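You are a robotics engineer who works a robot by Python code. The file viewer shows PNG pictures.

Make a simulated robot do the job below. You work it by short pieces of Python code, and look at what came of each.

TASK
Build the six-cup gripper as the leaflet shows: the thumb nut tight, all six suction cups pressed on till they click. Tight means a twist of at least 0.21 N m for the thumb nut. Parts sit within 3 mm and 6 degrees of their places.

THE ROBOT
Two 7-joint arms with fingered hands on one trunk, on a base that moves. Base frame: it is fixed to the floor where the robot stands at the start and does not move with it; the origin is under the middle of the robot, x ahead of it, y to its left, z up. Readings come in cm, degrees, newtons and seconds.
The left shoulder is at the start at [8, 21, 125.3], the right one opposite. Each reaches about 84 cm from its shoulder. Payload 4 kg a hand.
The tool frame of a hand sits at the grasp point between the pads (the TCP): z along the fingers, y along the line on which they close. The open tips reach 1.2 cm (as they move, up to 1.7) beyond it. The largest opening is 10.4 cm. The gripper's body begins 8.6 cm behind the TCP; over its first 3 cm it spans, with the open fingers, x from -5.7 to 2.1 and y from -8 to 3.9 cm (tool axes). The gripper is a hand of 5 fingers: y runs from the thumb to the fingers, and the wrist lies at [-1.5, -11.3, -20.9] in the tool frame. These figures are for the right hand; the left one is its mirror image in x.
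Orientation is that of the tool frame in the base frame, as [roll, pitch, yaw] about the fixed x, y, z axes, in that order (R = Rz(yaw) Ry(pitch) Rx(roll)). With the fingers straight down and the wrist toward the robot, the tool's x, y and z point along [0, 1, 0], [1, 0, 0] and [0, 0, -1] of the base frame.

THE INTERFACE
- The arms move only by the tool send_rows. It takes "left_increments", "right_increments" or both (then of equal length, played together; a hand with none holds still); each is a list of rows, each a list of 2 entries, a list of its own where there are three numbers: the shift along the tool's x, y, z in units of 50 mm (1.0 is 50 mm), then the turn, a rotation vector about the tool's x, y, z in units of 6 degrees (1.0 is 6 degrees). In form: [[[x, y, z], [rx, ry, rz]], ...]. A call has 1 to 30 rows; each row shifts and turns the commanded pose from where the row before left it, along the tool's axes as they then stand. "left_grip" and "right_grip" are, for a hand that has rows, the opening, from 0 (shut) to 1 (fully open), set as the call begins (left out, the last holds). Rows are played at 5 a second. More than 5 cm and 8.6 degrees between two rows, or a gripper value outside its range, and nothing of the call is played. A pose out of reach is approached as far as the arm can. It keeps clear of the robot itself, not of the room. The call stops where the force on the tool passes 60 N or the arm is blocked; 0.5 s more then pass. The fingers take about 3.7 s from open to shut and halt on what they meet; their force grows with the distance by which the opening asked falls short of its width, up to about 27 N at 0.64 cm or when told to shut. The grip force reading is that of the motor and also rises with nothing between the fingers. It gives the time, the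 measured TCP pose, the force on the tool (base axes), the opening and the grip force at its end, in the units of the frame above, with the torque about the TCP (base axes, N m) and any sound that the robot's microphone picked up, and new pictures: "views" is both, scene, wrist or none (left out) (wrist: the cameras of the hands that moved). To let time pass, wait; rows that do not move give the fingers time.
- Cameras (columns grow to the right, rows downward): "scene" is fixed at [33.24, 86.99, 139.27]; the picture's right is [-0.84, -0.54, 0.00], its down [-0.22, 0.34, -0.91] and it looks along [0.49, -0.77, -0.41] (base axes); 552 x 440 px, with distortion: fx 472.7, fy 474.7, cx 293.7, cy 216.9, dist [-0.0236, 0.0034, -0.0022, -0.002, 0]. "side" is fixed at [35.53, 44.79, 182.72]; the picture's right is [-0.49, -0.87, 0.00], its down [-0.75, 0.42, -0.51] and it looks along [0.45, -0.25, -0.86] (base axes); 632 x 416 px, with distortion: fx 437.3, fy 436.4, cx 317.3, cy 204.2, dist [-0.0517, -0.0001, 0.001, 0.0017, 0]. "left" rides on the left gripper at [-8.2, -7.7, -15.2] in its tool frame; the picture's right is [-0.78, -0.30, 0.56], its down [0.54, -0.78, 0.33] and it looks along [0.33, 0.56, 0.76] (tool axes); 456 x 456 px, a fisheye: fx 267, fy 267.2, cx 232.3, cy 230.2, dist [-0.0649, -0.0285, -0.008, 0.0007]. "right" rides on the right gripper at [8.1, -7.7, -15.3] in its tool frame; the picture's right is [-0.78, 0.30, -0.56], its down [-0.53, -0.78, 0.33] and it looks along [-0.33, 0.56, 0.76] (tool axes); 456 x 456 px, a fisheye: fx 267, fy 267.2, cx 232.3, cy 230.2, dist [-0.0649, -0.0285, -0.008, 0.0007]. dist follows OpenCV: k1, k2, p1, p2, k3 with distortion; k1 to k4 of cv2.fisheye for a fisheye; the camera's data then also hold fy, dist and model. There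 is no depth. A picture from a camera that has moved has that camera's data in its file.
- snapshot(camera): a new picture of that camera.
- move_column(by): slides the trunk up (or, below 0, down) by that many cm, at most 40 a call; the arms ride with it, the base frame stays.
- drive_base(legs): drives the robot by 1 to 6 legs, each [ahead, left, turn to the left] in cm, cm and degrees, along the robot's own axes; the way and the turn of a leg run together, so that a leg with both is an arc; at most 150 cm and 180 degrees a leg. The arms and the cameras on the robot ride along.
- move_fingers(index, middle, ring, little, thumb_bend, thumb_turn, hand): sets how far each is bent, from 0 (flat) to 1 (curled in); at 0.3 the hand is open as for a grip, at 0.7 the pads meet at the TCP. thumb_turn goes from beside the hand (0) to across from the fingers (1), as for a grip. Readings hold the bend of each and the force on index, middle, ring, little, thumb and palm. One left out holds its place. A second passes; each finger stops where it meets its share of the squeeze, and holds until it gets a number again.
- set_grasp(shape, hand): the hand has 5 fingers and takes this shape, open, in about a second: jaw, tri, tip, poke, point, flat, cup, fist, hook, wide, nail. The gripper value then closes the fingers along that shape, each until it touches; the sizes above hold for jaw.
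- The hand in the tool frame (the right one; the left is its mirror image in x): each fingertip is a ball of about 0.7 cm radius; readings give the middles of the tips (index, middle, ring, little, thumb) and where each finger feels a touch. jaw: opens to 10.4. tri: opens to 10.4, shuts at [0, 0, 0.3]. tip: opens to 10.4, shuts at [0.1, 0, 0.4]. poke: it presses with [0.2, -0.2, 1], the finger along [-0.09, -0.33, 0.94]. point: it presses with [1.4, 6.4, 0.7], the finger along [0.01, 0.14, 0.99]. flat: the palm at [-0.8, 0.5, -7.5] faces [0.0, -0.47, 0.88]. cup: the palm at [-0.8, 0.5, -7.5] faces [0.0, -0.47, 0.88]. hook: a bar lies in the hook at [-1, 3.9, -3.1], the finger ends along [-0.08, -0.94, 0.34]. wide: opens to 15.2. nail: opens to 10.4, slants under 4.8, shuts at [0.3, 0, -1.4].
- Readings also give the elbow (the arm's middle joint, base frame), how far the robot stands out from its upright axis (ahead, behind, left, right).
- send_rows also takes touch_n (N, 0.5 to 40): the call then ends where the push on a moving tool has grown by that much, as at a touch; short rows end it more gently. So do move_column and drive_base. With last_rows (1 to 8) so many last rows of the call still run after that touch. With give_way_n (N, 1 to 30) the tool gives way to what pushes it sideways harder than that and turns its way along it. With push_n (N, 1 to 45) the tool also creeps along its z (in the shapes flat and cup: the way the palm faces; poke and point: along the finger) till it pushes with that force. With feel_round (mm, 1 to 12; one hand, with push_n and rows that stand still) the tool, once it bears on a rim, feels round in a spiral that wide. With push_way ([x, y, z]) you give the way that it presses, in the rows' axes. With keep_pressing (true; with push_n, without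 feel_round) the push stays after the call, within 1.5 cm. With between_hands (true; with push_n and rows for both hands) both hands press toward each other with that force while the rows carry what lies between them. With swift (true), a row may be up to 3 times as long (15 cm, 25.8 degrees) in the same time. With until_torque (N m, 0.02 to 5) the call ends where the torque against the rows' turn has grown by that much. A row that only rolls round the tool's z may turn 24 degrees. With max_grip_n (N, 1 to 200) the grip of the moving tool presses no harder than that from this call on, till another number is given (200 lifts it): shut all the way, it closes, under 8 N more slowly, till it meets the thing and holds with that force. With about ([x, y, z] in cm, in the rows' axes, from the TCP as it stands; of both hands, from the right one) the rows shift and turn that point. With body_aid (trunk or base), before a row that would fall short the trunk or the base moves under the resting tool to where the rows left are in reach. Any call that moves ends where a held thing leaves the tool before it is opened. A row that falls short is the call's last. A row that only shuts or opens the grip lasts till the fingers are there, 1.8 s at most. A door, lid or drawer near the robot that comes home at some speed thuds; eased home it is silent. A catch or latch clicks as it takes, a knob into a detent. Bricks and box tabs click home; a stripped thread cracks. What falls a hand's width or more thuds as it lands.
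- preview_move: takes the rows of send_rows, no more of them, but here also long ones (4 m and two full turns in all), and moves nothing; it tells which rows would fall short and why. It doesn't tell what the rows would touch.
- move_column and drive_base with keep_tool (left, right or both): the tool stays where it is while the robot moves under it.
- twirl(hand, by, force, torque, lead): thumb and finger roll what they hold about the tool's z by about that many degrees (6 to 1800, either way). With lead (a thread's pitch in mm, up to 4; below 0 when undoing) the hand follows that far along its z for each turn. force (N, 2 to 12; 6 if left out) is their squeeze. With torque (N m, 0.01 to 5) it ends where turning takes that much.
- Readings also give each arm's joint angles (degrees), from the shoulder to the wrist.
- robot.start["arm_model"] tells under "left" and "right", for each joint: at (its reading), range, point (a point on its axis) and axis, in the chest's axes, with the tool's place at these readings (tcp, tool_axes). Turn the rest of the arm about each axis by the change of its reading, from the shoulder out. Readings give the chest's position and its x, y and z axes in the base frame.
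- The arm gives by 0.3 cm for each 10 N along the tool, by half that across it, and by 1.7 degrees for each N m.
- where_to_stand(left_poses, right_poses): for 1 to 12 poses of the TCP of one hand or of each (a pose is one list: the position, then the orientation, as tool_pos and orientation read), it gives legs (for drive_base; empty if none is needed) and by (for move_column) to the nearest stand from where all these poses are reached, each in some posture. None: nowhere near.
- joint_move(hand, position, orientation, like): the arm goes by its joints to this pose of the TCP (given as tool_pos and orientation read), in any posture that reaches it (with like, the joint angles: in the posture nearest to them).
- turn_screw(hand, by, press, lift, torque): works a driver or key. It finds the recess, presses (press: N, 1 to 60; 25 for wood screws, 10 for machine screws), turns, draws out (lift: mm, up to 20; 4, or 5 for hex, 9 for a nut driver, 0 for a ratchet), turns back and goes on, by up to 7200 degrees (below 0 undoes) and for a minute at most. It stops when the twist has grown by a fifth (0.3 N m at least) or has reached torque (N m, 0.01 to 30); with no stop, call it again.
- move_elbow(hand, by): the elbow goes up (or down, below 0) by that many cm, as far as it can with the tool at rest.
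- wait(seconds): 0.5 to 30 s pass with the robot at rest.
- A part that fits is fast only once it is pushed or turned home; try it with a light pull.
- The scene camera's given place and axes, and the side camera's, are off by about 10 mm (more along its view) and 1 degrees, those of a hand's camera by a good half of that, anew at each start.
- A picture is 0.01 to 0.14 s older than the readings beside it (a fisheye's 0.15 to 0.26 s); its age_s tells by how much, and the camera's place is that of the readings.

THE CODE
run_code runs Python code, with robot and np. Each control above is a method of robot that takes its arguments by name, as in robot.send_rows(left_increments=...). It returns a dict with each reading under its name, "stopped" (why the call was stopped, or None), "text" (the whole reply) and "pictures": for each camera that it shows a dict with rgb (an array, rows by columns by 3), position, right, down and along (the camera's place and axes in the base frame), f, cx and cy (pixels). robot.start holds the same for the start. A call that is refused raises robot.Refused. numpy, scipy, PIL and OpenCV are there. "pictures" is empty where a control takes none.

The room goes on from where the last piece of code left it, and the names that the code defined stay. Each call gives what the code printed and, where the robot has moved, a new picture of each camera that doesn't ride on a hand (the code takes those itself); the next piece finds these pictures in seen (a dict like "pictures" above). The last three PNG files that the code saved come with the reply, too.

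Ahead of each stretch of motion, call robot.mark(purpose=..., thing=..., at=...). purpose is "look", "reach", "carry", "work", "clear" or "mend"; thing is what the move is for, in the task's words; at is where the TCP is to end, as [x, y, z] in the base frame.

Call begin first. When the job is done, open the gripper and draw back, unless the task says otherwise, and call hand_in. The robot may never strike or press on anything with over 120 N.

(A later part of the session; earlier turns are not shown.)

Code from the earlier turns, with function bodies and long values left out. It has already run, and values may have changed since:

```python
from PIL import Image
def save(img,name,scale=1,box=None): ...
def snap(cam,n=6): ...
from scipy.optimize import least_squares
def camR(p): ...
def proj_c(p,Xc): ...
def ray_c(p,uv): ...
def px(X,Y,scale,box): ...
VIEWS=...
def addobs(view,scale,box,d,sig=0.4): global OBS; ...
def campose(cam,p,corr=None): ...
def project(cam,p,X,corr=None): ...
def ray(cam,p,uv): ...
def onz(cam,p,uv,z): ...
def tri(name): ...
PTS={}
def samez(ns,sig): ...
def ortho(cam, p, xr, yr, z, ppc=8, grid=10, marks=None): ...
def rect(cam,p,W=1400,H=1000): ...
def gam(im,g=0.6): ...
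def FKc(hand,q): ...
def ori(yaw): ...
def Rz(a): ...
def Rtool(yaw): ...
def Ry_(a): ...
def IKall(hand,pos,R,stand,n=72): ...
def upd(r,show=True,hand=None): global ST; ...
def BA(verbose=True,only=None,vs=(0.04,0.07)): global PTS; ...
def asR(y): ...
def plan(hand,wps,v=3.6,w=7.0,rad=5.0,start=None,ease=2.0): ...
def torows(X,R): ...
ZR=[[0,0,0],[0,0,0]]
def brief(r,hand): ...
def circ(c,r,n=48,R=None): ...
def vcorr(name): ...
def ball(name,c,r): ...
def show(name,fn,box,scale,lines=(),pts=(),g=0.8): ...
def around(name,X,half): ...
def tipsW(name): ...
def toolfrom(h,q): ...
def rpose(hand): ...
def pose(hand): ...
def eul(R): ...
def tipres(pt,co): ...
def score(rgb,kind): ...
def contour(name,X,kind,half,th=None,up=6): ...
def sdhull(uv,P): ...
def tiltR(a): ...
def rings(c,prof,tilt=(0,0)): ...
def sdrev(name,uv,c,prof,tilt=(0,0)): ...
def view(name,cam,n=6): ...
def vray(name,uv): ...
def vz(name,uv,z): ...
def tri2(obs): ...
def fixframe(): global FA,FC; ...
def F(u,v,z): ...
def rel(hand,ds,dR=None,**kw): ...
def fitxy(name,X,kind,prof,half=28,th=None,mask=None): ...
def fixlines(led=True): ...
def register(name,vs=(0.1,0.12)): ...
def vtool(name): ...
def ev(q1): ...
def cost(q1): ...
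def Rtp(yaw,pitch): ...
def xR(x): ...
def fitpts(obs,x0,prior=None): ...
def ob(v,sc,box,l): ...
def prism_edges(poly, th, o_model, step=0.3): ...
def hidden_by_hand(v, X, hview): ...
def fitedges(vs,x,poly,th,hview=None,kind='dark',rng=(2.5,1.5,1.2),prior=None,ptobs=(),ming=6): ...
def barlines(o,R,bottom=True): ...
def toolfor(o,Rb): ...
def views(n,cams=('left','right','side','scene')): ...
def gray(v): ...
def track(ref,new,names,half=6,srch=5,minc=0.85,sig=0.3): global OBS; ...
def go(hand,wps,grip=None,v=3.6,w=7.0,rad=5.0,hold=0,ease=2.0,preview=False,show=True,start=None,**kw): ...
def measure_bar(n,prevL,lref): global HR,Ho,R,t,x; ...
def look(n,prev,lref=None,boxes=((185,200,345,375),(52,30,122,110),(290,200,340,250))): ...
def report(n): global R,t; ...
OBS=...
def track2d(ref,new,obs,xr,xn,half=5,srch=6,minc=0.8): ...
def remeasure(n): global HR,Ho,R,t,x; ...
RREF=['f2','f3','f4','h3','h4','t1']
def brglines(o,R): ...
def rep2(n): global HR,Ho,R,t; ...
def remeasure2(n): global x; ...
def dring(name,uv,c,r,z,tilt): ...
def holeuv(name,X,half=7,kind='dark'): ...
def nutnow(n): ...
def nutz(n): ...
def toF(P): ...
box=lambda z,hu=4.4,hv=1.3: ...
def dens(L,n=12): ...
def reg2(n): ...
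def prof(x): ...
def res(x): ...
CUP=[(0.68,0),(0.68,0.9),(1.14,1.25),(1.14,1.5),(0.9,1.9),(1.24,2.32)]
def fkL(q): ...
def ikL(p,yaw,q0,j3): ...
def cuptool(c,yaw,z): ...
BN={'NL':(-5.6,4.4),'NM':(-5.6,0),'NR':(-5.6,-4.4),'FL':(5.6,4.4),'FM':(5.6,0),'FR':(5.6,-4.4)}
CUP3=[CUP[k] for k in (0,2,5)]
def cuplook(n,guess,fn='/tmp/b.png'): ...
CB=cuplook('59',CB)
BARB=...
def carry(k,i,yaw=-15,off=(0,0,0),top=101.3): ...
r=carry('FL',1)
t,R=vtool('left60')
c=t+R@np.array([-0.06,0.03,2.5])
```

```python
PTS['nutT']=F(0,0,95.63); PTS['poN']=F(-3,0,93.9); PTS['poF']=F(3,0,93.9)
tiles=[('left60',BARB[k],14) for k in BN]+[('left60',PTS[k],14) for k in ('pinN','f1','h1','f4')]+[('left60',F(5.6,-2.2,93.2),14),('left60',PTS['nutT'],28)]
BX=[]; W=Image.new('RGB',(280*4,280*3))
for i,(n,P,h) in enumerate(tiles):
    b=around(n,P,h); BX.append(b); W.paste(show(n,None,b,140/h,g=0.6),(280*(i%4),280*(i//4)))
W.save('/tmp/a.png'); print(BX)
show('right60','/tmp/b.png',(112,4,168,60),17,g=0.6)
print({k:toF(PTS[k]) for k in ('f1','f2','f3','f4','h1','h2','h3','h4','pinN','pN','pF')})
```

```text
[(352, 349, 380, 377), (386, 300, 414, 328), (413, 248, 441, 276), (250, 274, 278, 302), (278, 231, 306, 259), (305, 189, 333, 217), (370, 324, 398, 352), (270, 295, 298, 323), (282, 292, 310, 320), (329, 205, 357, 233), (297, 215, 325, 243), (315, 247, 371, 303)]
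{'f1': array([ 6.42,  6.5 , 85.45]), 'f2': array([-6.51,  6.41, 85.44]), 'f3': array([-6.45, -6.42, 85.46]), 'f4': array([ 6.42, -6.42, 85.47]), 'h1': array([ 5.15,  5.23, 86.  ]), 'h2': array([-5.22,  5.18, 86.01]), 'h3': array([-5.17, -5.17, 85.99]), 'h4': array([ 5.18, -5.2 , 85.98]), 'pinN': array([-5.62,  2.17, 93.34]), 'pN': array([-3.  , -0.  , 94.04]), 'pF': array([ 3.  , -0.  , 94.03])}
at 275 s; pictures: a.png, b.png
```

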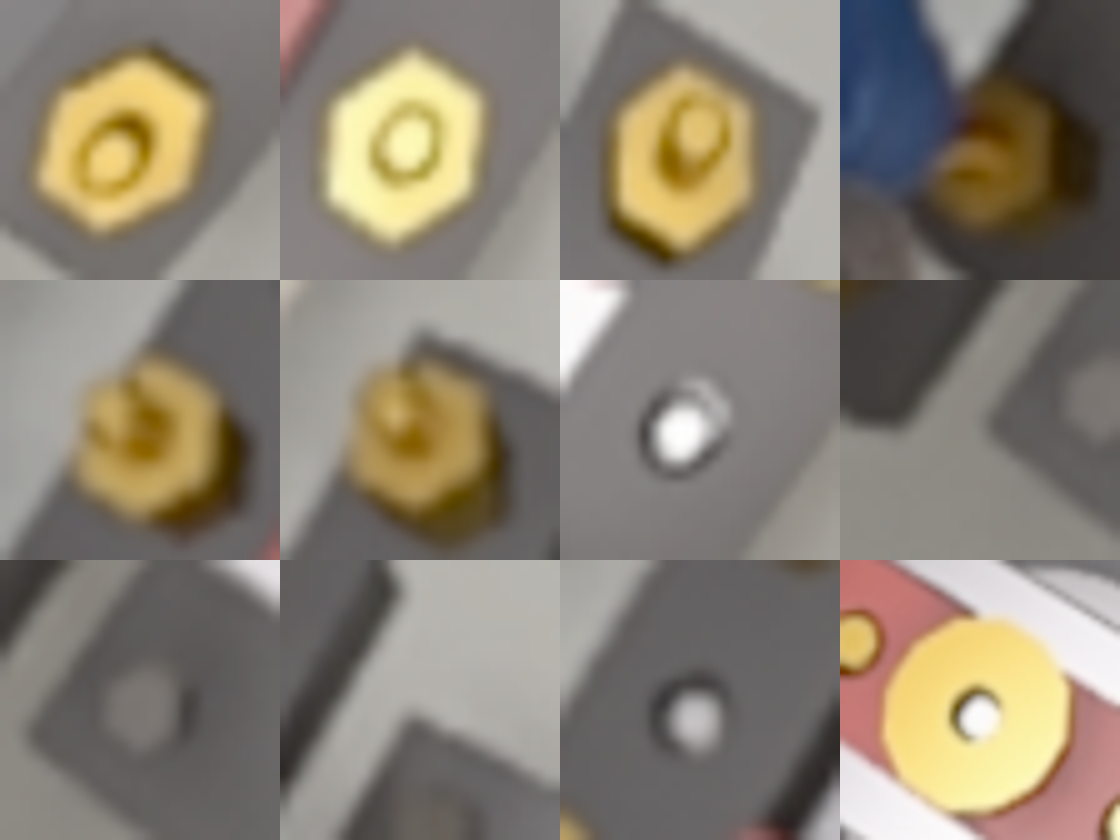

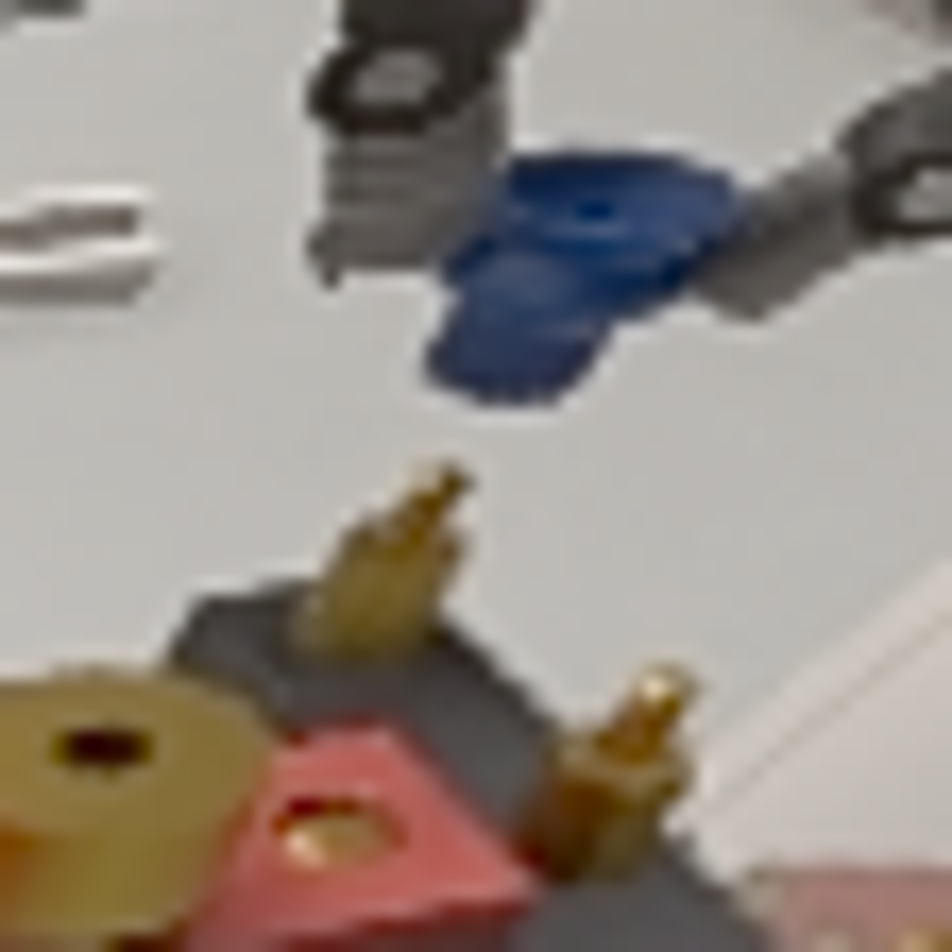

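```python
cl={'xNL':(0,123,144),'xNM':(1,123,148),'xNR':(2,126,159),'xFL':(3,151,151),'xFM':(4,149,157),'xFR':(5,140,153),'pinN':(6,120,153),'f1':(7,150,150),'h1':(8,143,148),'f4':(9,130,148),'pinF':(10,133,158),'stud':(11,138,155)}
OBS=[o for o in OBS if o[0]!='left60']
for k,(i,a,b) in cl.items(): OBS.append(('left60',k,np.array(px(a,b,5 if k=='stud' else 10,BX[i])),0.3))
register('left60',(0.2,0.2))
for k in ['xNL','xNM','xNR','xFL','xFM','xFR','pinF','pinN','stud']:
    uv=[o[2] for o in OBS if o[0]=='left60' and o[1]==k][0]; P=vz('left60',uv[None],94.55 if k[0]=='x' else (93.34 if k[0]=='p' else 95.08)); P=np.ravel(P); print(k,toF(P))
    if k not in PTS: PTS[k]=P
LREF6=list(cl)
def cupcon(nm,c,tl,half):
    uv=contour(nm,c+[0,0,1.4],'blue',half)
    return uv
def cupfit(n,c,tl=(0,0),draw=True,tp=3.0):
    L,Rn='left'+n,'right'+n; x=np.r_[c,tl]
    cs=[(L,cupcon(L,c,tl,36)),(Rn,cupcon(Rn,c,tl,22))]
    hl=holeuv(L,c+tiltR(tl)[:,2]*2.05,5)
    for it in range(3):
        ds=[sdrev(nm,uv,x[:3],CUP,x[3:]) for nm,uv in cs]; keep=[(nm,uv[d>(-2.5,-1.0,-0.6)[it]]) for (nm,uv),d in zip(cs,ds)]
        f=lambda x:np.concatenate([(sdrev(nm,uv,x[:3],CUP,x[3:])-0.1)*0.5 for nm,uv in keep]+[(project(*VIEWS[L],x[:3]+tiltR(x[3:])[:,2]*HOLEZ,vcorr(L))[0]-hl)*1.0,x[3:]/tp*0.3])
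        s=least_squares(f,x,loss='cauchy',f_scale=.3,x_scale=[.1,.1,.1,2,2]); x=s.x
    t,R=vtool(L); print('cup foot',x[:3],'tilt',x[3:],'mad',round(2*np.median(abs(s.fun)),2),'in tool',R.T@(x[:3]-t))
    return x[:3],x[3:]
def draw2(n,c,tl,k):
    L,Rn='left'+n,'right'+n; B=BARB[k]; bl=rings(B,[(0.28,0),(0.28,0.85)])
    a=show(L,None,around(L,c+[0,0,.5],40),7,lines=rings(c,CUP3,tl)+bl,g=0.55); b=show(Rn,None,around(Rn,c+[0,0,.3],20),14,lines=rings(c,CUP3,tl)+bl,g=0.55)
    W=Image.new('RGB',(1120,560)); W.paste(a,(0,0)); W.paste(b,(560,0)); W.save('/tmp/a.png')
# height of the centre hole, from the pictures on the tray
for nm in ['left57','left58']:
    c=fitxy(nm,CB,'blue',CUP,half=32); hl=holeuv(nm,c+[0,0,2.05],5); o,d=vray(nm,hl); d=d[0]; s_=((c-o)[:2]@d[:2])/(d[:2]@d[:2]); print(o+s_*d-c)
HOLEZ=float((o+s_*d-c)[2])
t,R=vtool('left60'); c,tl=cupfit('60',t+R@np.array([-0.06,0.03,2.5])); draw2('60',c,tl,'FL'); print(BARB['FL'],PTS['xFL'])
```

```text
register left60 [-0.11 -0.25  0.39] [-0.2  -0.16  0.11] res {'xNL': 0.2, 'xNM': 0.6, 'xFL': 0.7, 'pinN': 0.4, 'f1': 0.8, 'h1': 0.1, 'f4': 0.7, 'stud': 0.7}
xNL [-5.67  4.38 94.55]
xNM [-5.62 -0.06 94.55]
xNR [-5.62 -4.51 94.55]
xFL [ 5.53  4.45 94.55]
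xFM [ 5.6   0.01 94.55]
xFR [ 5.64 -4.46 94.55]
pinF [ 5.59 -2.14 93.34]
pinN [-5.65  2.19 93.34]
stud [ 0.05 -0.01 95.08]
fit [81.15 27.05  0.16] mad 0.1780791119715578
[-0.01  0.03  1.98]
fit [81.15 27.19  0.03] mad 0.262971315858195
[-0.01  0.03  1.97]
cup foot [91.38  7.33 96.71] tilt [ 3.14 -0.02] mad 0.25 in tool [0.05 0.05 2.58]
[91.45  7.4  94.55] [91.45  7.41 94.55]
at 275 s; pictures: a.png
```

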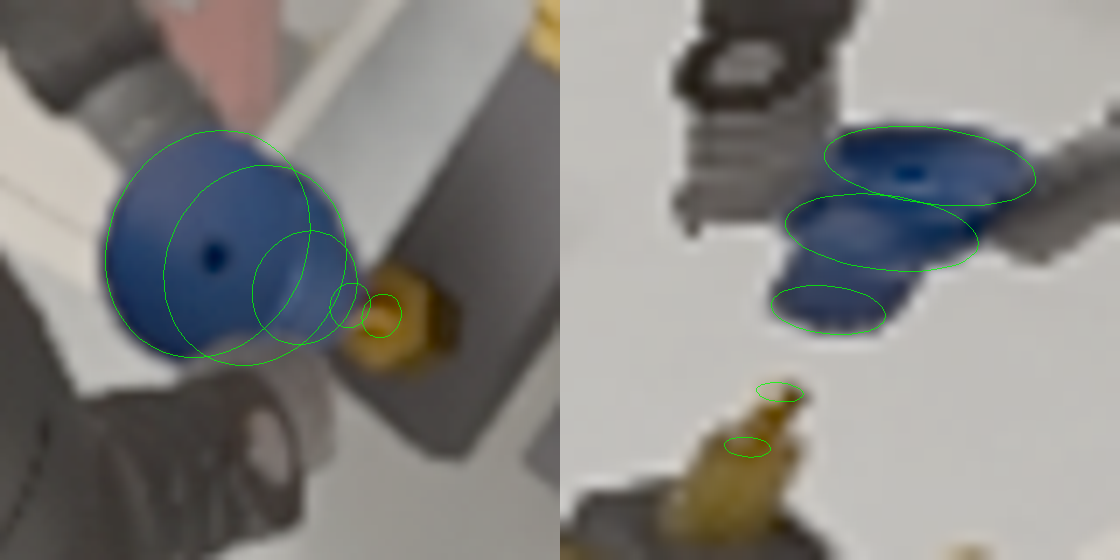

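```python
BARB={'NL':F(-5.65,4.38,94.55),'NM':F(-5.62,-0.06,94.55),'NR':F(-5.60,-4.49,94.55),'FL':F(5.56,4.46,94.55),'FM':F(5.6,0.02,94.55),'FR':F(5.64,-4.42,94.55)}
for k in BARB: PTS['x'+k]=BARB[k]; PTS['b'+k]=BARB[k]+[0,0,0.75]
def reg6(n):
    views(n,('left','right'))
    track('right13','right'+n,RREF); register('right'+n,(0.3,0.3))
    track('left60','left'+n,LREF6,half=9,srch=6,minc=0.8); register('left'+n,(0.2,0.15))
reg6('61'); c,tl=cupfit('61',c); print(VIEWS['left60'][1].get('age_s'),VIEWS['left61'][1].get('age_s'))
BX=[]; W=Image.new('RGB',(360*3,360*2))
for i,k in enumerate(BN):
    b=around('right61',BARB[k],10); BX.append(b); W.paste(show('right61',None,b,18,g=0.6,lines=rings(BARB[k],[(0.28,0.85),(0.72,0),(0.72,-1.2)])),(360*(i%3),360*(i//3)))
W.save('/tmp/a.png')
```

```text
left61 tool [91.44  7.46 98.88] [179.67  -0.07  74.79]
right61 tool [ 85.83 -28.02  97.89] [179.96   0.14 125.11]
register right61 [-0.13 -0.09  0.04] [ 0.1   0.03 -0.07] res {'f2': 0.1, 'f3': 0.2, 'f4': 0.2, 'h4': 0.3, 't1': 0.0}
register left61 [-0.11 -0.22  0.35] [-0.13 -0.15  0.08] res {'xNL': 0.0, 'xNM': 0.2, 'xNR': 0.1, 'xFL': 0.5, 'xFM': 0.1, 'xFR': 0.2, 'pinN': 0.4, 'f1': 0.9, 'h1': 0.2, 'f4': 0.6, 'pinF': 0.1, 'stud': 0.6}
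cup foot [91.39  7.34 96.68] tilt [ 3.3 -0.2] mad 0.27 in tool [0.04 0.04 2.57]
0.229 0.229
at 275 s; pictures: a.png
```

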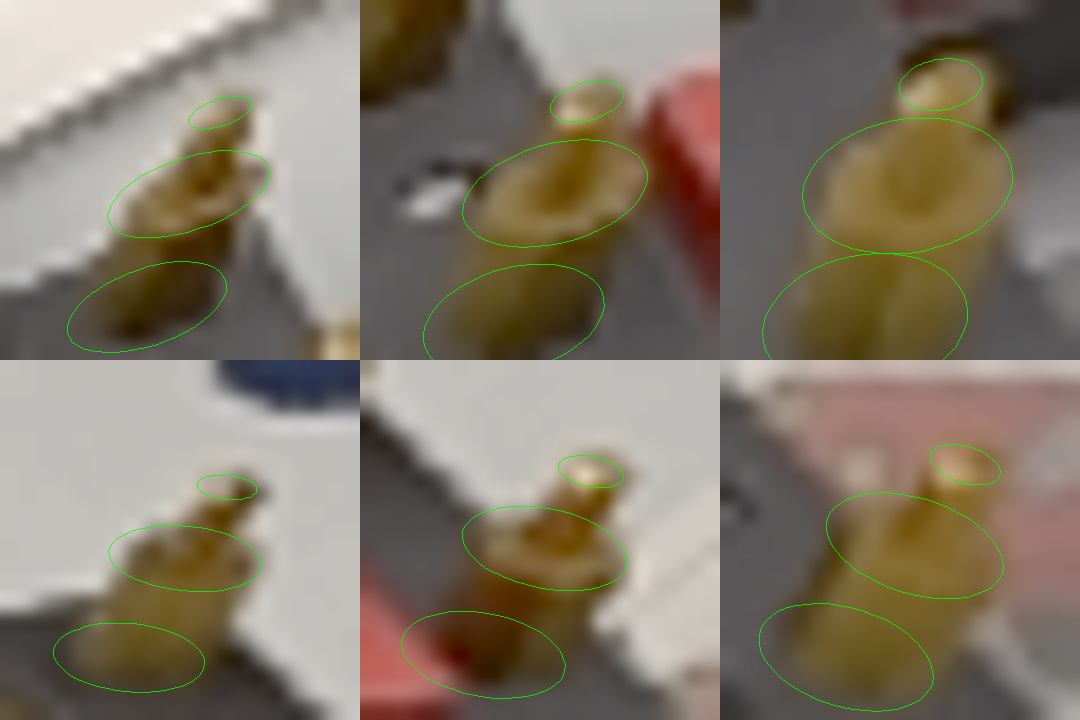

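```python
for i,(k,(a,b)) in enumerate(zip(BN,[(193,191),(200,191),(190,184),(193,197),(190,187),(198,184)])): OBS.append(('right61','x'+k,np.array(px(a,b,18,BX[i])),0.2))
OBS.append(('right61','nutT',holeuv('right61',PTS['nutT'],6),0.3))
register('right61',(0.3,0.3)); RREF6=RREF+['x'+k for k in BN]+['nutT']
def reg6(n):
    views(n,('left','right'))
    track('right61','right'+n,RREF6,srch=3,minc=0.88); register('right'+n,(0.3,0.3))
    track('left60','left'+n,LREF6,half=9,srch=6,minc=0.8); register('left'+n,(0.2,0.15))
c,tl=cupfit('61',c)
def lower(n,c,tl,k,zend=94.7,gain=0.7,touch=3):
    t,R=vtool('left'+n); ci=R.T@(c-t); R2=tiltR(-gain*np.array(tl))@R
    wps=[(np.r_[BARB[k][:2],z]-R2@ci,R2) for z in (max(95.75,c[2]-0.6),zend)]
    print('shift',BARB[k][:2]-c[:2])
    return go('left',wps,v=0.22,w=1.5,rad=0.2,ease=1,touch_n=touch,start=(t,R)),ci
r,ci=lower('61',c,tl,'FL')
reg6('62'); t,R=vtool('left62'); c,tl=cupfit('62',t+R@ci); draw2('62',c,tl,'FL'); print(c-BARB['FL'])
```

```text
register right61 [-0.16 -0.06  0.02] [ 0.12  0.09 -0.11] res {'f2': 0.2, 'f3': 0.1, 'f4': 0.3, 'h4': 0.2, 't1': 0.1, 'xNL': 0.1, 'xNM': 0.1, 'xNR': 0.1, 'xFL': 0.2, 'xFM': 0.0, 'xFR': 0.1, 'nutT': 0.1}
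cup foot [91.38  7.34 96.7 ] tilt [ 3.45 -0.25] mad 0.27 in tool [0.04 0.03 2.55]
shift [0.05 0.03]
time: 277.1
left_tool_pos: [91.5, 7.33, 97.79]
left_orientation: [179.2, 2.3, 74.6]
left_contact_force: [0.1, -0.4, 0.8]
left_wrist_torque: [-0.01, -0.02, 0.02]
left_width: 2.05
left_grasp_force: 12.2
left_finger forces: [10.2, 0.0, 0.0, 0.0, 10.2, 0.0]
left_touch: [[0.05, 1.11, 0.36], -, -, -, [0.02, -1.29, 0.2]]
left_joint angles: [-28.9, 41.4, 1.1, 79.6, -6.6, -83.3, 11.8]
left joints allow a turn about the tool's z of: [110.0, -100.0]
stopped in row 9 (left hand): the force on the tool changed by as much as was asked; the commanded pose now lies on the row's line, as far along as the tool got
index [0.   1.54 0.47] thumb [-0.01 -1.8   0.18] mid [-0.01 -0.13  0.32]
left62 tool [91.51  7.41 97.8 ] [179.15   2.32  74.68]
right62 tool [ 85.84 -28.05  97.87] [179.95   0.12 125.11]
register right62 [-0.19 -0.04 -0.03] [ 0.11  0.15 -0.02] res {'f2': 0.2, 'f3': 0.1, 'f4': 0.2, 'h4': 0.1, 't1': 0.0, 'xNL': 0.1, 'xNM': 0.2, 'xNR': 0.1, 'xFM': 0.1, 'xFR': 0.2, 'nutT': 0.1}
register left62 [-0.07 -0.1  -0.07] [-0.07 -0.1   0.  ] res {'xNL': 0.0, 'xNM': 0.0, 'xNR': 0.2, 'xFM': 0.2, 'xFR': 0.2, 'pinN': 0.7, 'f1': 0.6, 'h1': 0.3, 'f4': 0.8, 'pinF': 0.2, 'stud': 0.8}
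cup foot [91.37  7.28 95.42] tilt [3.44 0.04] mad 0.25 in tool [ 0.01 -0.08  2.32]
[-0.06 -0.09  0.87]
at 277 s; pictures: scene, side, a.png
```

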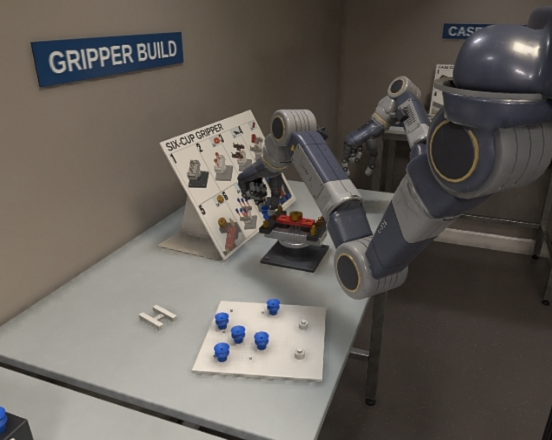

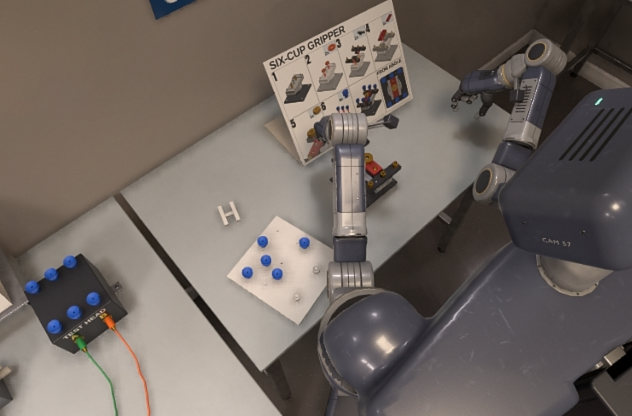

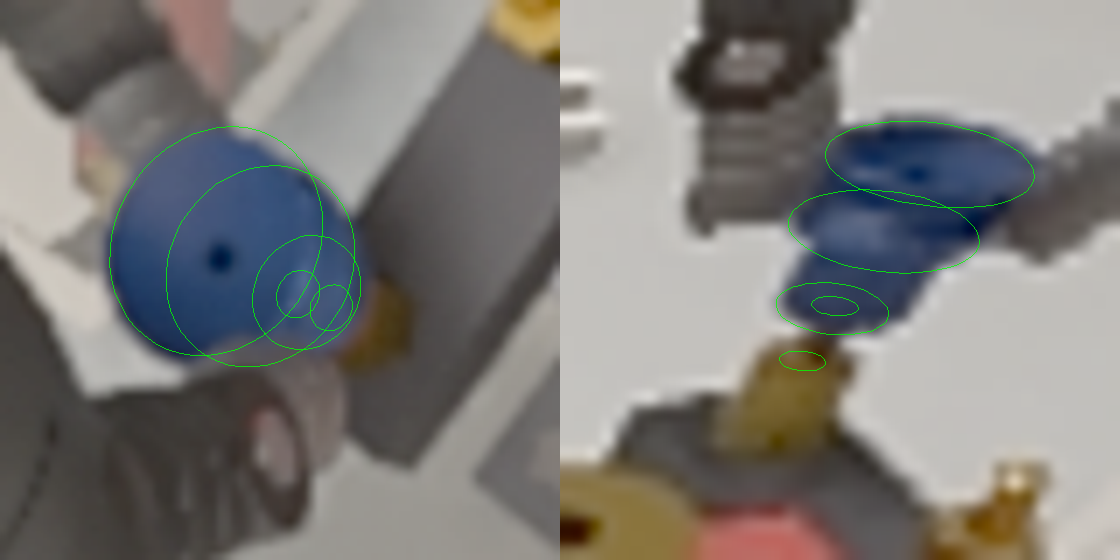

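```python
W=Image.new('RGB',(1260,420))
for i,nm in enumerate(['left59','left61','left62']):
    t,R=vtool(nm); c0=t+R@np.array([-0.06,0.03,2.5]); Rr=R@vtool('left59')[1].T
    L=[circ(c0+Rr[:,2]*z,r_,49,Rr) for r_,z in CUP3]
    W.paste(show(nm,None,(214,251,274,311),7,g=0.5,lines=L),(420*i,0)); print(holeuv(nm,c0+Rr[:,2]*2,5))
W.save('/tmp/a.png')
for n,cc in (('61',[91.38,7.25,98.67]),('62',[91.37,7.2,97.4])):
    print(tri2([('left'+n,holeuv('left'+n,np.array(cc),5),1),('right'+n,holeuv('right'+n,np.array(cc),2.6),1)]))
```

```text
[240.92 280.45]
[240.17 280.64]
[240.01 280.72]
res [0.99, 0.51]
[91.04  7.23 99.04]
res [0.15, 0.08]
[91.21  7.24 97.6 ]
at 277 s; pictures: a.png
```

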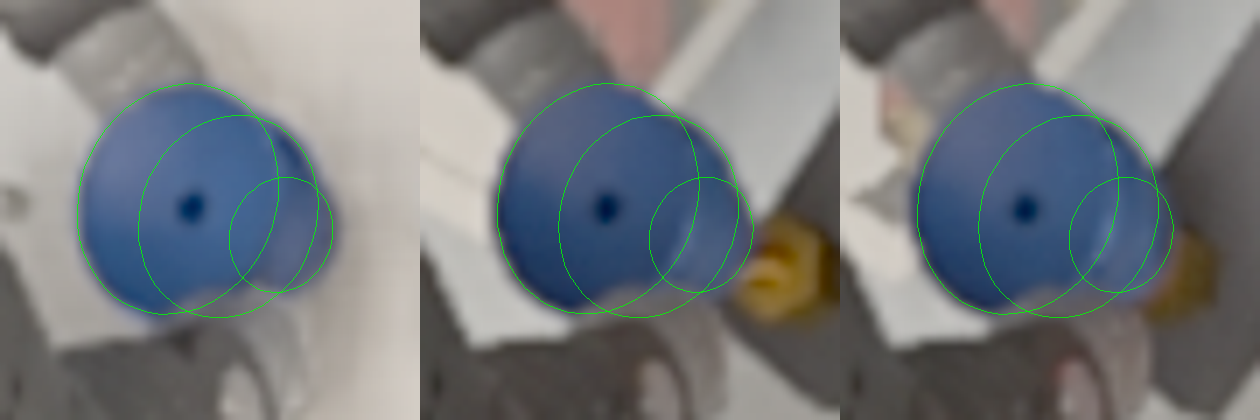

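```python
robot.mark(purpose='work',thing='suction cup 1',at=cuptool(BARB['FL'],-15,97.05).round(1).tolist())
t,R=pose('left')
rows=torows(*plan('left',[(t,-15.3)],v=1,w=1.3,ease=0.1,start=(t,R)))+[ZR]*5
r=upd(robot.send_rows(left_increments=rows,left_grip=0.0,max_grip_n=22,push_n=8),False); brief(r,'left')
def seecup(n,k,ci=(0,0.03,2.5)):
    reg6(n); t,R=vtool('left'+n); c=t+R@np.array(ci); a=-R[:,2]; tl=np.degrees([-a[1],a[0]])
    print('foot by hand',c-BARB[k],'hole px',holeuv('left'+n,c+a*2,5)); draw2(n,c,tl,k); return c
c=seecup('63','FL')
```

```text
time: 278.9
left_tool_pos: [91.4, 7.27, 97.64]
left_orientation: [179.6, 0.3, 74.6]
left_contact_force: [-0.8, 0.1, 7.3]
left_mean force: [-0.64, 0.01, 7.51]
left_wrist_torque: [0.02, 0.04, 0.0]
left_width: 1.95
left_grasp_force: 22.0
left_finger forces: [21.5, 0.0, 0.1, 0.0, 22.4, 0.0]
left_touch: [[-0.11, 1.12, 0.33], -, -, -, [-0.06, -1.21, 0.19]]
left_joint angles: [-29.3, 42.0, 0.2, 78.6, -8.2, -83.8, 12.0]
left joints allow a turn about the tool's z of: [110.0, -100.0]
index [-0.24  1.49  0.37] thumb [ 0.01 -1.71  0.2 ] mid [-0.11 -0.11  0.29]
left63 tool [91.54  7.24 97.78] [179.54   0.35  74.69]
right63 tool [ 85.8  -28.04  97.9 ] [179.92   0.15 125.11]
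register right63 [-0.17 -0.04  0.01] [ 0.1   0.11 -0.08] res {'f2': 0.3, 'f3': 0.2, 'f4': 0.3, 'h4': 0.1, 't1': 0.1, 'xNL': 0.0, 'xNM': 0.1, 'xNR': 0.1, 'xFM': 0.1, 'xFR': 0.1, 'nutT': 0.1}
register left63 [-0.15 -0.03 -0.13] [-0.17 -0.09  0.03] res {'xNL': 0.0, 'xNM': 0.0, 'xNR': 0.2, 'xFM': 0.2, 'xFR': 0.3, 'pinN': 0.6, 'f1': 0.4, 'h1': 0.4, 'f4': 1.4, 'pinF': 0.3, 'stud': 0.8}
foot by hand [-0.03 -0.12  0.61] hole px [240.08 279.29]
at 279 s; pictures: scene, side, a.png
```

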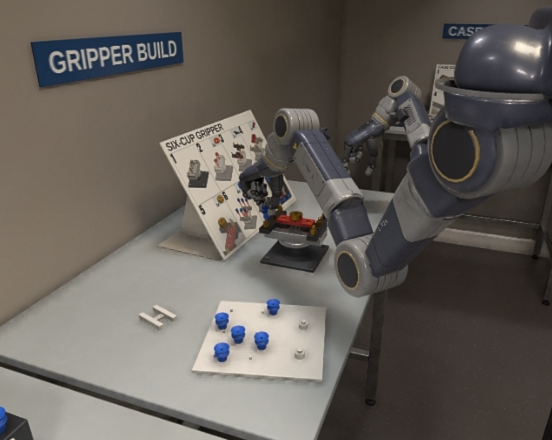

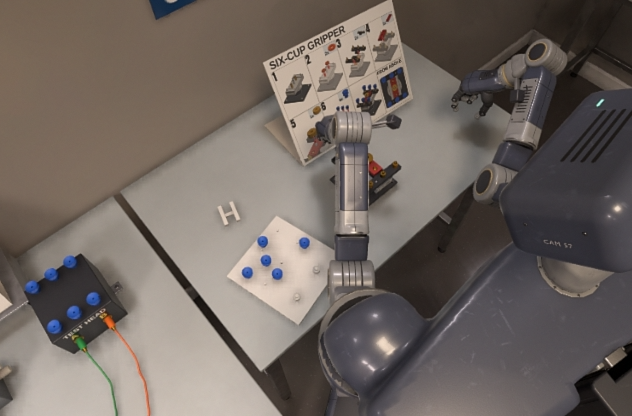

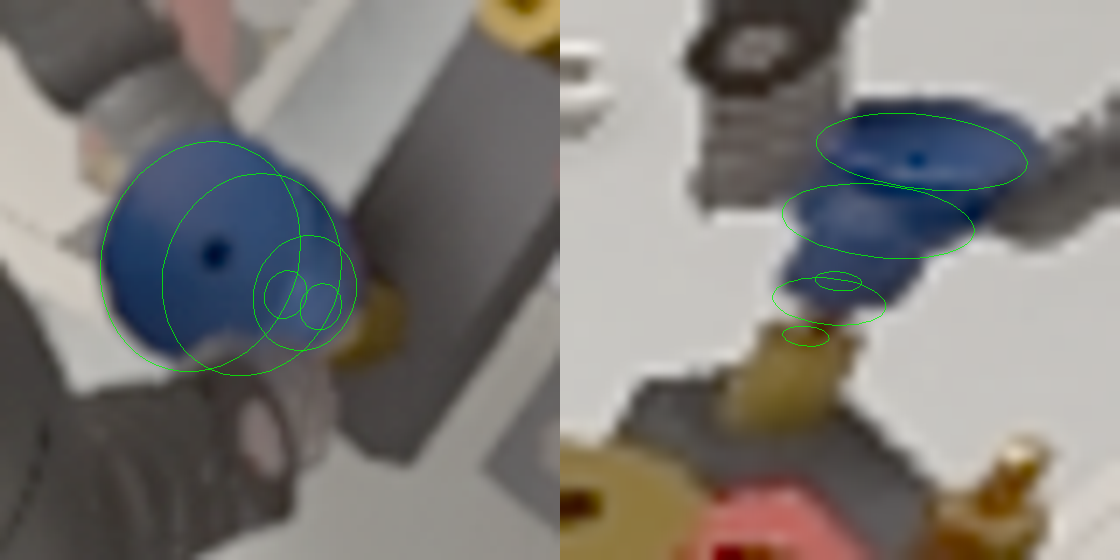

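```python
c,tl=cupfit('63',c+[0,0,0.2]); draw2('63',c,tl,'FL'); print(c-BARB['FL'])
cc=c+tiltR(tl)[:,2]*1.97
Hh=tri2([('left63',holeuv('left63',cc,5),1),('right63',px(917-560,159,14,around('right63',BARB['FL']+[-0.03,-0.12,0.91],20)),1)]); print(Hh-BARB['FL'])
views('63',('scene','side'))
show('scene63','/tmp/b.png',around('scene63',c,16),24,g=0.5,lines=rings(c,CUP3[:1],tl))
```

```text
cup foot [91.4   7.23 95.32] tilt [ 3.53 -1.25] mad 0.23 in tool [-0.02  0.03  2.34]
[-0.03 -0.14  0.77]
res [0.37, 0.19]
[-0.12 -0.22  2.84]
at 279 s; pictures: a.png, b.png
```

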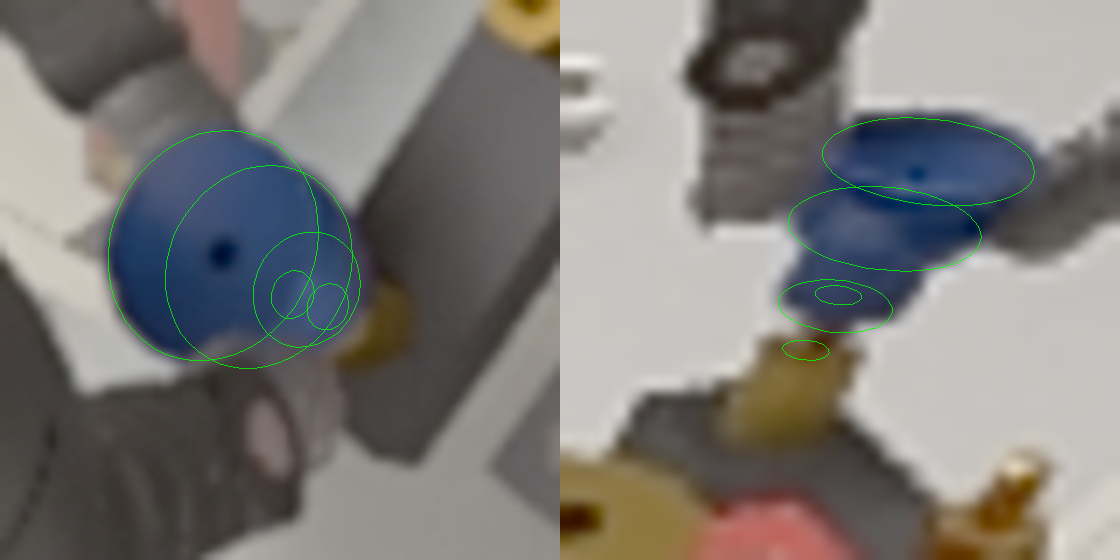

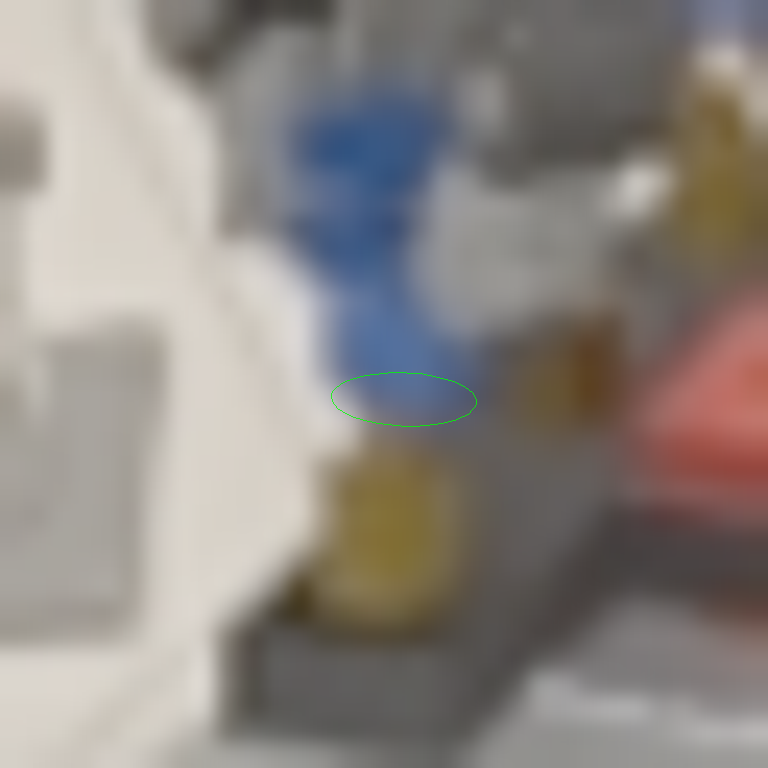

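```python
t,R=pose('left')
rows=[[(R.T@np.array(d)/5).tolist(),[0,0,0]] for d in [(0,0.02,0.2),(0.02,0.09,0.12),(0.02,0.09,0)]]+[ZR]
r=upd(robot.send_rows(left_increments=rows),False); brief(r,'left')
c=seecup('64','FL',(-0.02,0.03,2.34)); c,tl=cupfit('64',c); draw2('64',c,tl,'FL'); print(c-BARB['FL'])
```

```text
time: 279.8
left_tool_pos: [91.54, 7.43, 97.62]
left_orientation: [179.9, 0.3, 74.7]
left_contact_force: [0.0, -0.3, 3.4]
left_wrist_torque: [0.0, 0.0, 0.02]
left_width: 1.96
left_grasp_force: 22.1
left_finger forces: [21.1, 0.0, 0.0, 0.0, 21.4, 0.0]
left_touch: [[-0.15, 1.06, 0.39], -, -, -, [-0.26, -1.18, 0.19]]
left_joint angles: [-29.0, 42.1, 0.3, 78.6, -8.0, -84.1, 11.6]
left joints allow a turn about the tool's z of: [110.0, -100.0]
index [-0.24  1.49  0.37] thumb [-0.29 -1.83  0.18] mid [-0.27 -0.17  0.28]
left64 tool [91.56  7.5  97.73] [179.84   0.27  74.62]
right64 tool [ 85.85 -28.06  97.88] [179.94   0.12 125.11]
register right64 [-0.21 -0.04  0.02] [ 0.14  0.12 -0.09] res {'f2': 0.2, 'f3': 0.1, 'f4': 0.3, 'h4': 0.2, 't1': 0.0, 'xNL': 0.1, 'xNM': 0.1, 'xNR': 0.1, 'xFM': 0.1, 'xFR': 0.1, 'nutT': 0.1}
register left64 [-0.11 -0.17 -0.07] [-0.09 -0.11 -0.05] res {'xNL': 0.1, 'xNM': 0.1, 'xNR': 0.2, 'xFM': 0.2, 'xFR': 0.4, 'pinN': 0.6, 'f1': 0.4, 'h1': 0.4, 'f4': 1.2, 'pinF': 0.2, 'stud': 0.8}
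foot by hand [ 0.05 -0.03  0.79] hole px [240.33 279.34]
cup foot [91.4   7.23 95.36] tilt [1.84 0.73] mad 0.32 in tool [-0.15 -0.02  2.31]
[-0.03 -0.15  0.81]
at 280 s; pictures: scene, side, a.png
```

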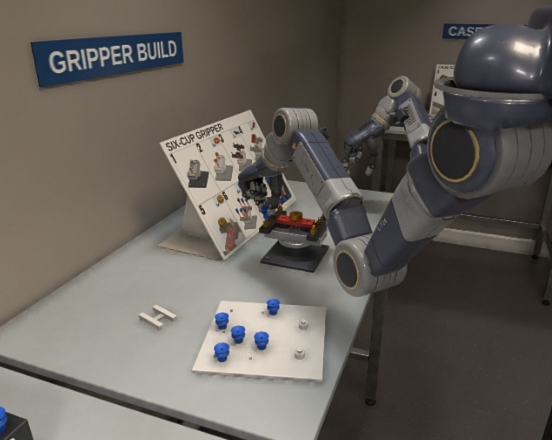

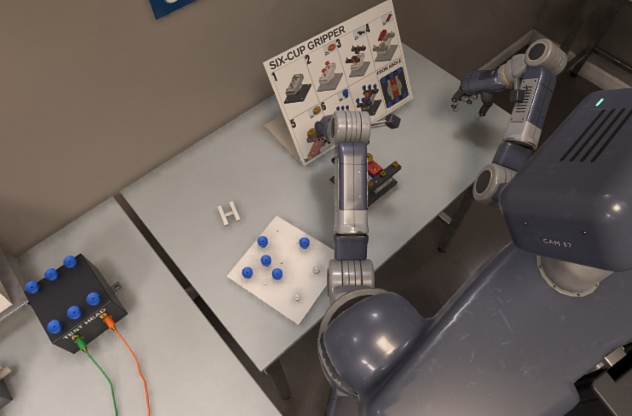

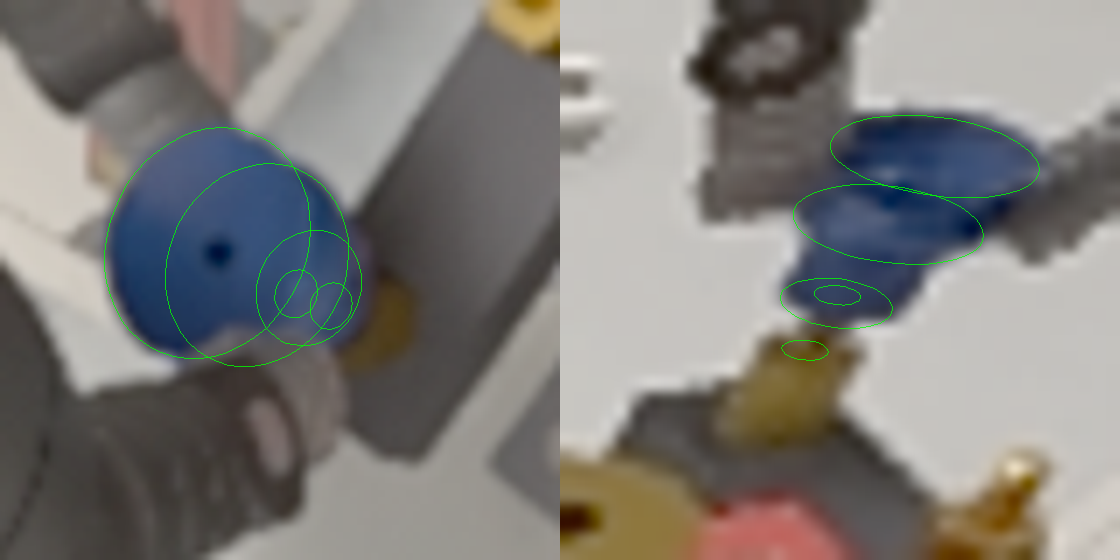

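```python
t,R=pose('left')
rows=[[(R.T@np.array(d)/5).tolist(),[0,0,0]] for d in [(0,0.0,0.25),(0.0,0.05,0.12),(0.0,0.08,0)]]+[ZR]*2
r=upd(robot.send_rows(left_increments=rows),False); brief(r,'left')
c=seecup('65','FL',(-0.12,0.0,2.34)); c,tl=cupfit('65',c); draw2('65',c,tl,'FL'); print(c-BARB['FL'])
```

```text
time: 281.5
left_tool_pos: [91.48, 7.78, 98.02]
left_orientation: [180.0, 0.3, 74.7]
left_contact_force: [0.5, -1.2, 0.2]
left_mean force: [0.07, 0.06, 0.22]
left_wrist_torque: [-0.01, 0.03, -0.01]
left_width: 1.92
left_grasp_force: 21.9
left_finger forces: [20.6, 0.0, 0.0, 0.0, 20.5, 0.0]
left_touch: [[-0.17, 1.19, 0.43], -, -, -, [-0.28, -1.18, 0.16]]
left_joint angles: [-28.9, 42.1, 0.3, 79.2, -8.0, -84.7, 11.4]
left joints allow a turn about the tool's z of: [110.0, -100.0]
index [-0.24  1.49  0.37] thumb [-0.29 -1.83  0.18] mid [-0.27 -0.17  0.28]
left65 tool [91.61  7.78 97.9 ] [179.89   0.23  74.68]
right65 tool [ 85.84 -28.05  97.89] [179.95   0.13 125.11]
register right65 [-0.18 -0.04  0.01] [ 0.12  0.1  -0.09] res {'f2': 0.2, 'f3': 0.1, 'f4': 0.3, 'h4': 0.3, 't1': 0.1, 'xNL': 0.1, 'xNM': 0.2, 'xNR': 0.1, 'xFM': 0.1, 'xFR': 0.1, 'nutT': 0.1}
register left65 [-0.16 -0.25 -0.06] [-0.1  -0.13 -0.02] res {'xNL': 0.1, 'xNM': 0.1, 'xNR': 0.1, 'xFM': 0.1, 'xFR': 0.2, 'pinN': 0.5, 'f1': 0.5, 'h1': 0.3, 'f4': 1.0, 'pinF': 0.2, 'stud': 0.8}
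foot by hand [-0.02  0.08  0.97] hole px [240.85 278.93]
cup foot [91.36  7.31 95.54] tilt [-0.27  0.84] mad 0.28 in tool [-0.27 -0.01  2.31]
[-0.07 -0.07  0.99]
at 282 s; pictures: scene, side, a.png
```

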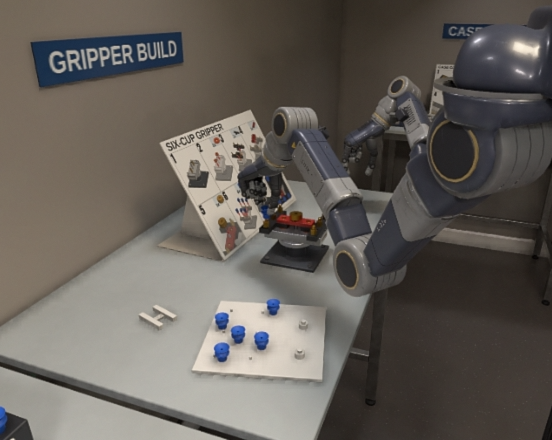

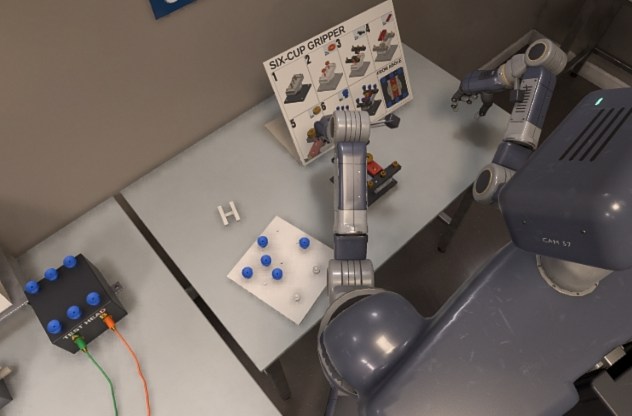

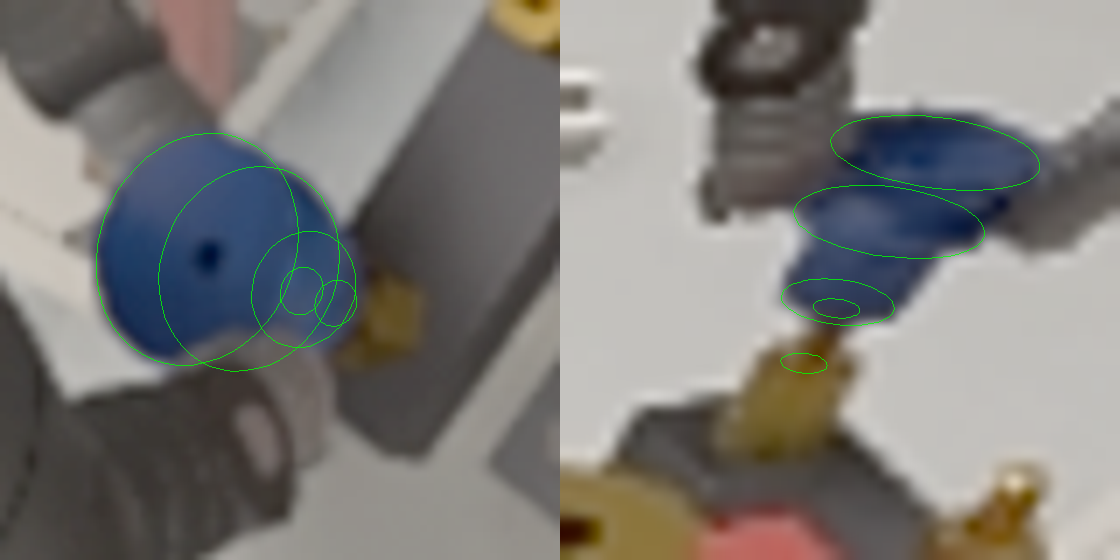

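```python
t,R=pose('left')
rows=[[(R.T@np.array(d)/5).tolist(),[0,0,0]] for d in [(0.06,0.06,-0.02)]+[(0,0,-0.16)]*7]
r=upd(robot.send_rows(left_increments=rows,touch_n=4),False); brief(r,'left')
c=seecup('66','FL',(-0.27,0.0,2.31)); c,tl=cupfit('66',c); draw2('66',c,tl,'FL'); print(c-BARB['FL'])
```

```text
time: 283.9
left_tool_pos: [91.6, 7.62, 96.94]
left_orientation: [-179.8, 0.0, 74.6]
left_contact_force: [1.3, -1.2, 0.4]
left_wrist_torque: [0.0, -0.02, 0.02]
left_width: 1.92
left_grasp_force: 22.1
left_finger forces: [21.3, 0.0, 0.0, 0.0, 20.2, 0.0]
left_touch: [[-0.19, 1.22, 0.41], -, -, -, [-0.32, -1.22, 0.25]]
left_joint angles: [-28.8, 41.5, 0.2, 78.2, -8.1, -83.5, 11.5]
left joints allow a turn about the tool's z of: [110.0, -100.0]
stopped in row 8 (left hand): the force on the tool changed by as much as was asked; the commanded pose now lies on the row's line, as far along as the tool got
index [-0.2   1.66  0.4 ] thumb [-0.33 -1.76  0.2 ] mid [-0.27 -0.05  0.3 ]
left66 tool [91.66  7.79 96.98] [-179.76   -0.01   74.75]
right66 tool [ 85.85 -28.06  97.87] [179.95   0.11 125.11]
register right66 [-0.2  -0.06 -0.  ] [ 0.12  0.13 -0.06] res {'f2': 0.3, 'f3': 0.1, 'f4': 0.2, 'h4': 0.0, 't1': 0.1, 'xNL': 0.1, 'xNM': 0.2, 'xNR': 0.1, 'xFM': 0.1, 'xFR': 0.1, 'nutT': 0.1}
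register left66 [-0.12 -0.11 -0.05] [-0.14 -0.07  0.05] res {'xNL': 0.2, 'xNM': 0.0, 'xNR': 0.1, 'xFM': 0.2, 'xFR': 0.2, 'pinN': 0.6, 'f1': 0.5, 'h1': 0.3, 'f4': 1.3, 'pinF': 0.3, 'stud': 0.9}
foot by hand [0.01 0.11 0.08] hole px [241.2  278.22]
cup foot [91.41  7.39 94.7 ] tilt [0.36 0.85] mad 0.27 in tool [-0.36 -0.01  2.23]
[-0.02  0.02  0.15]
at 284 s; pictures: scene, side, a.png
```

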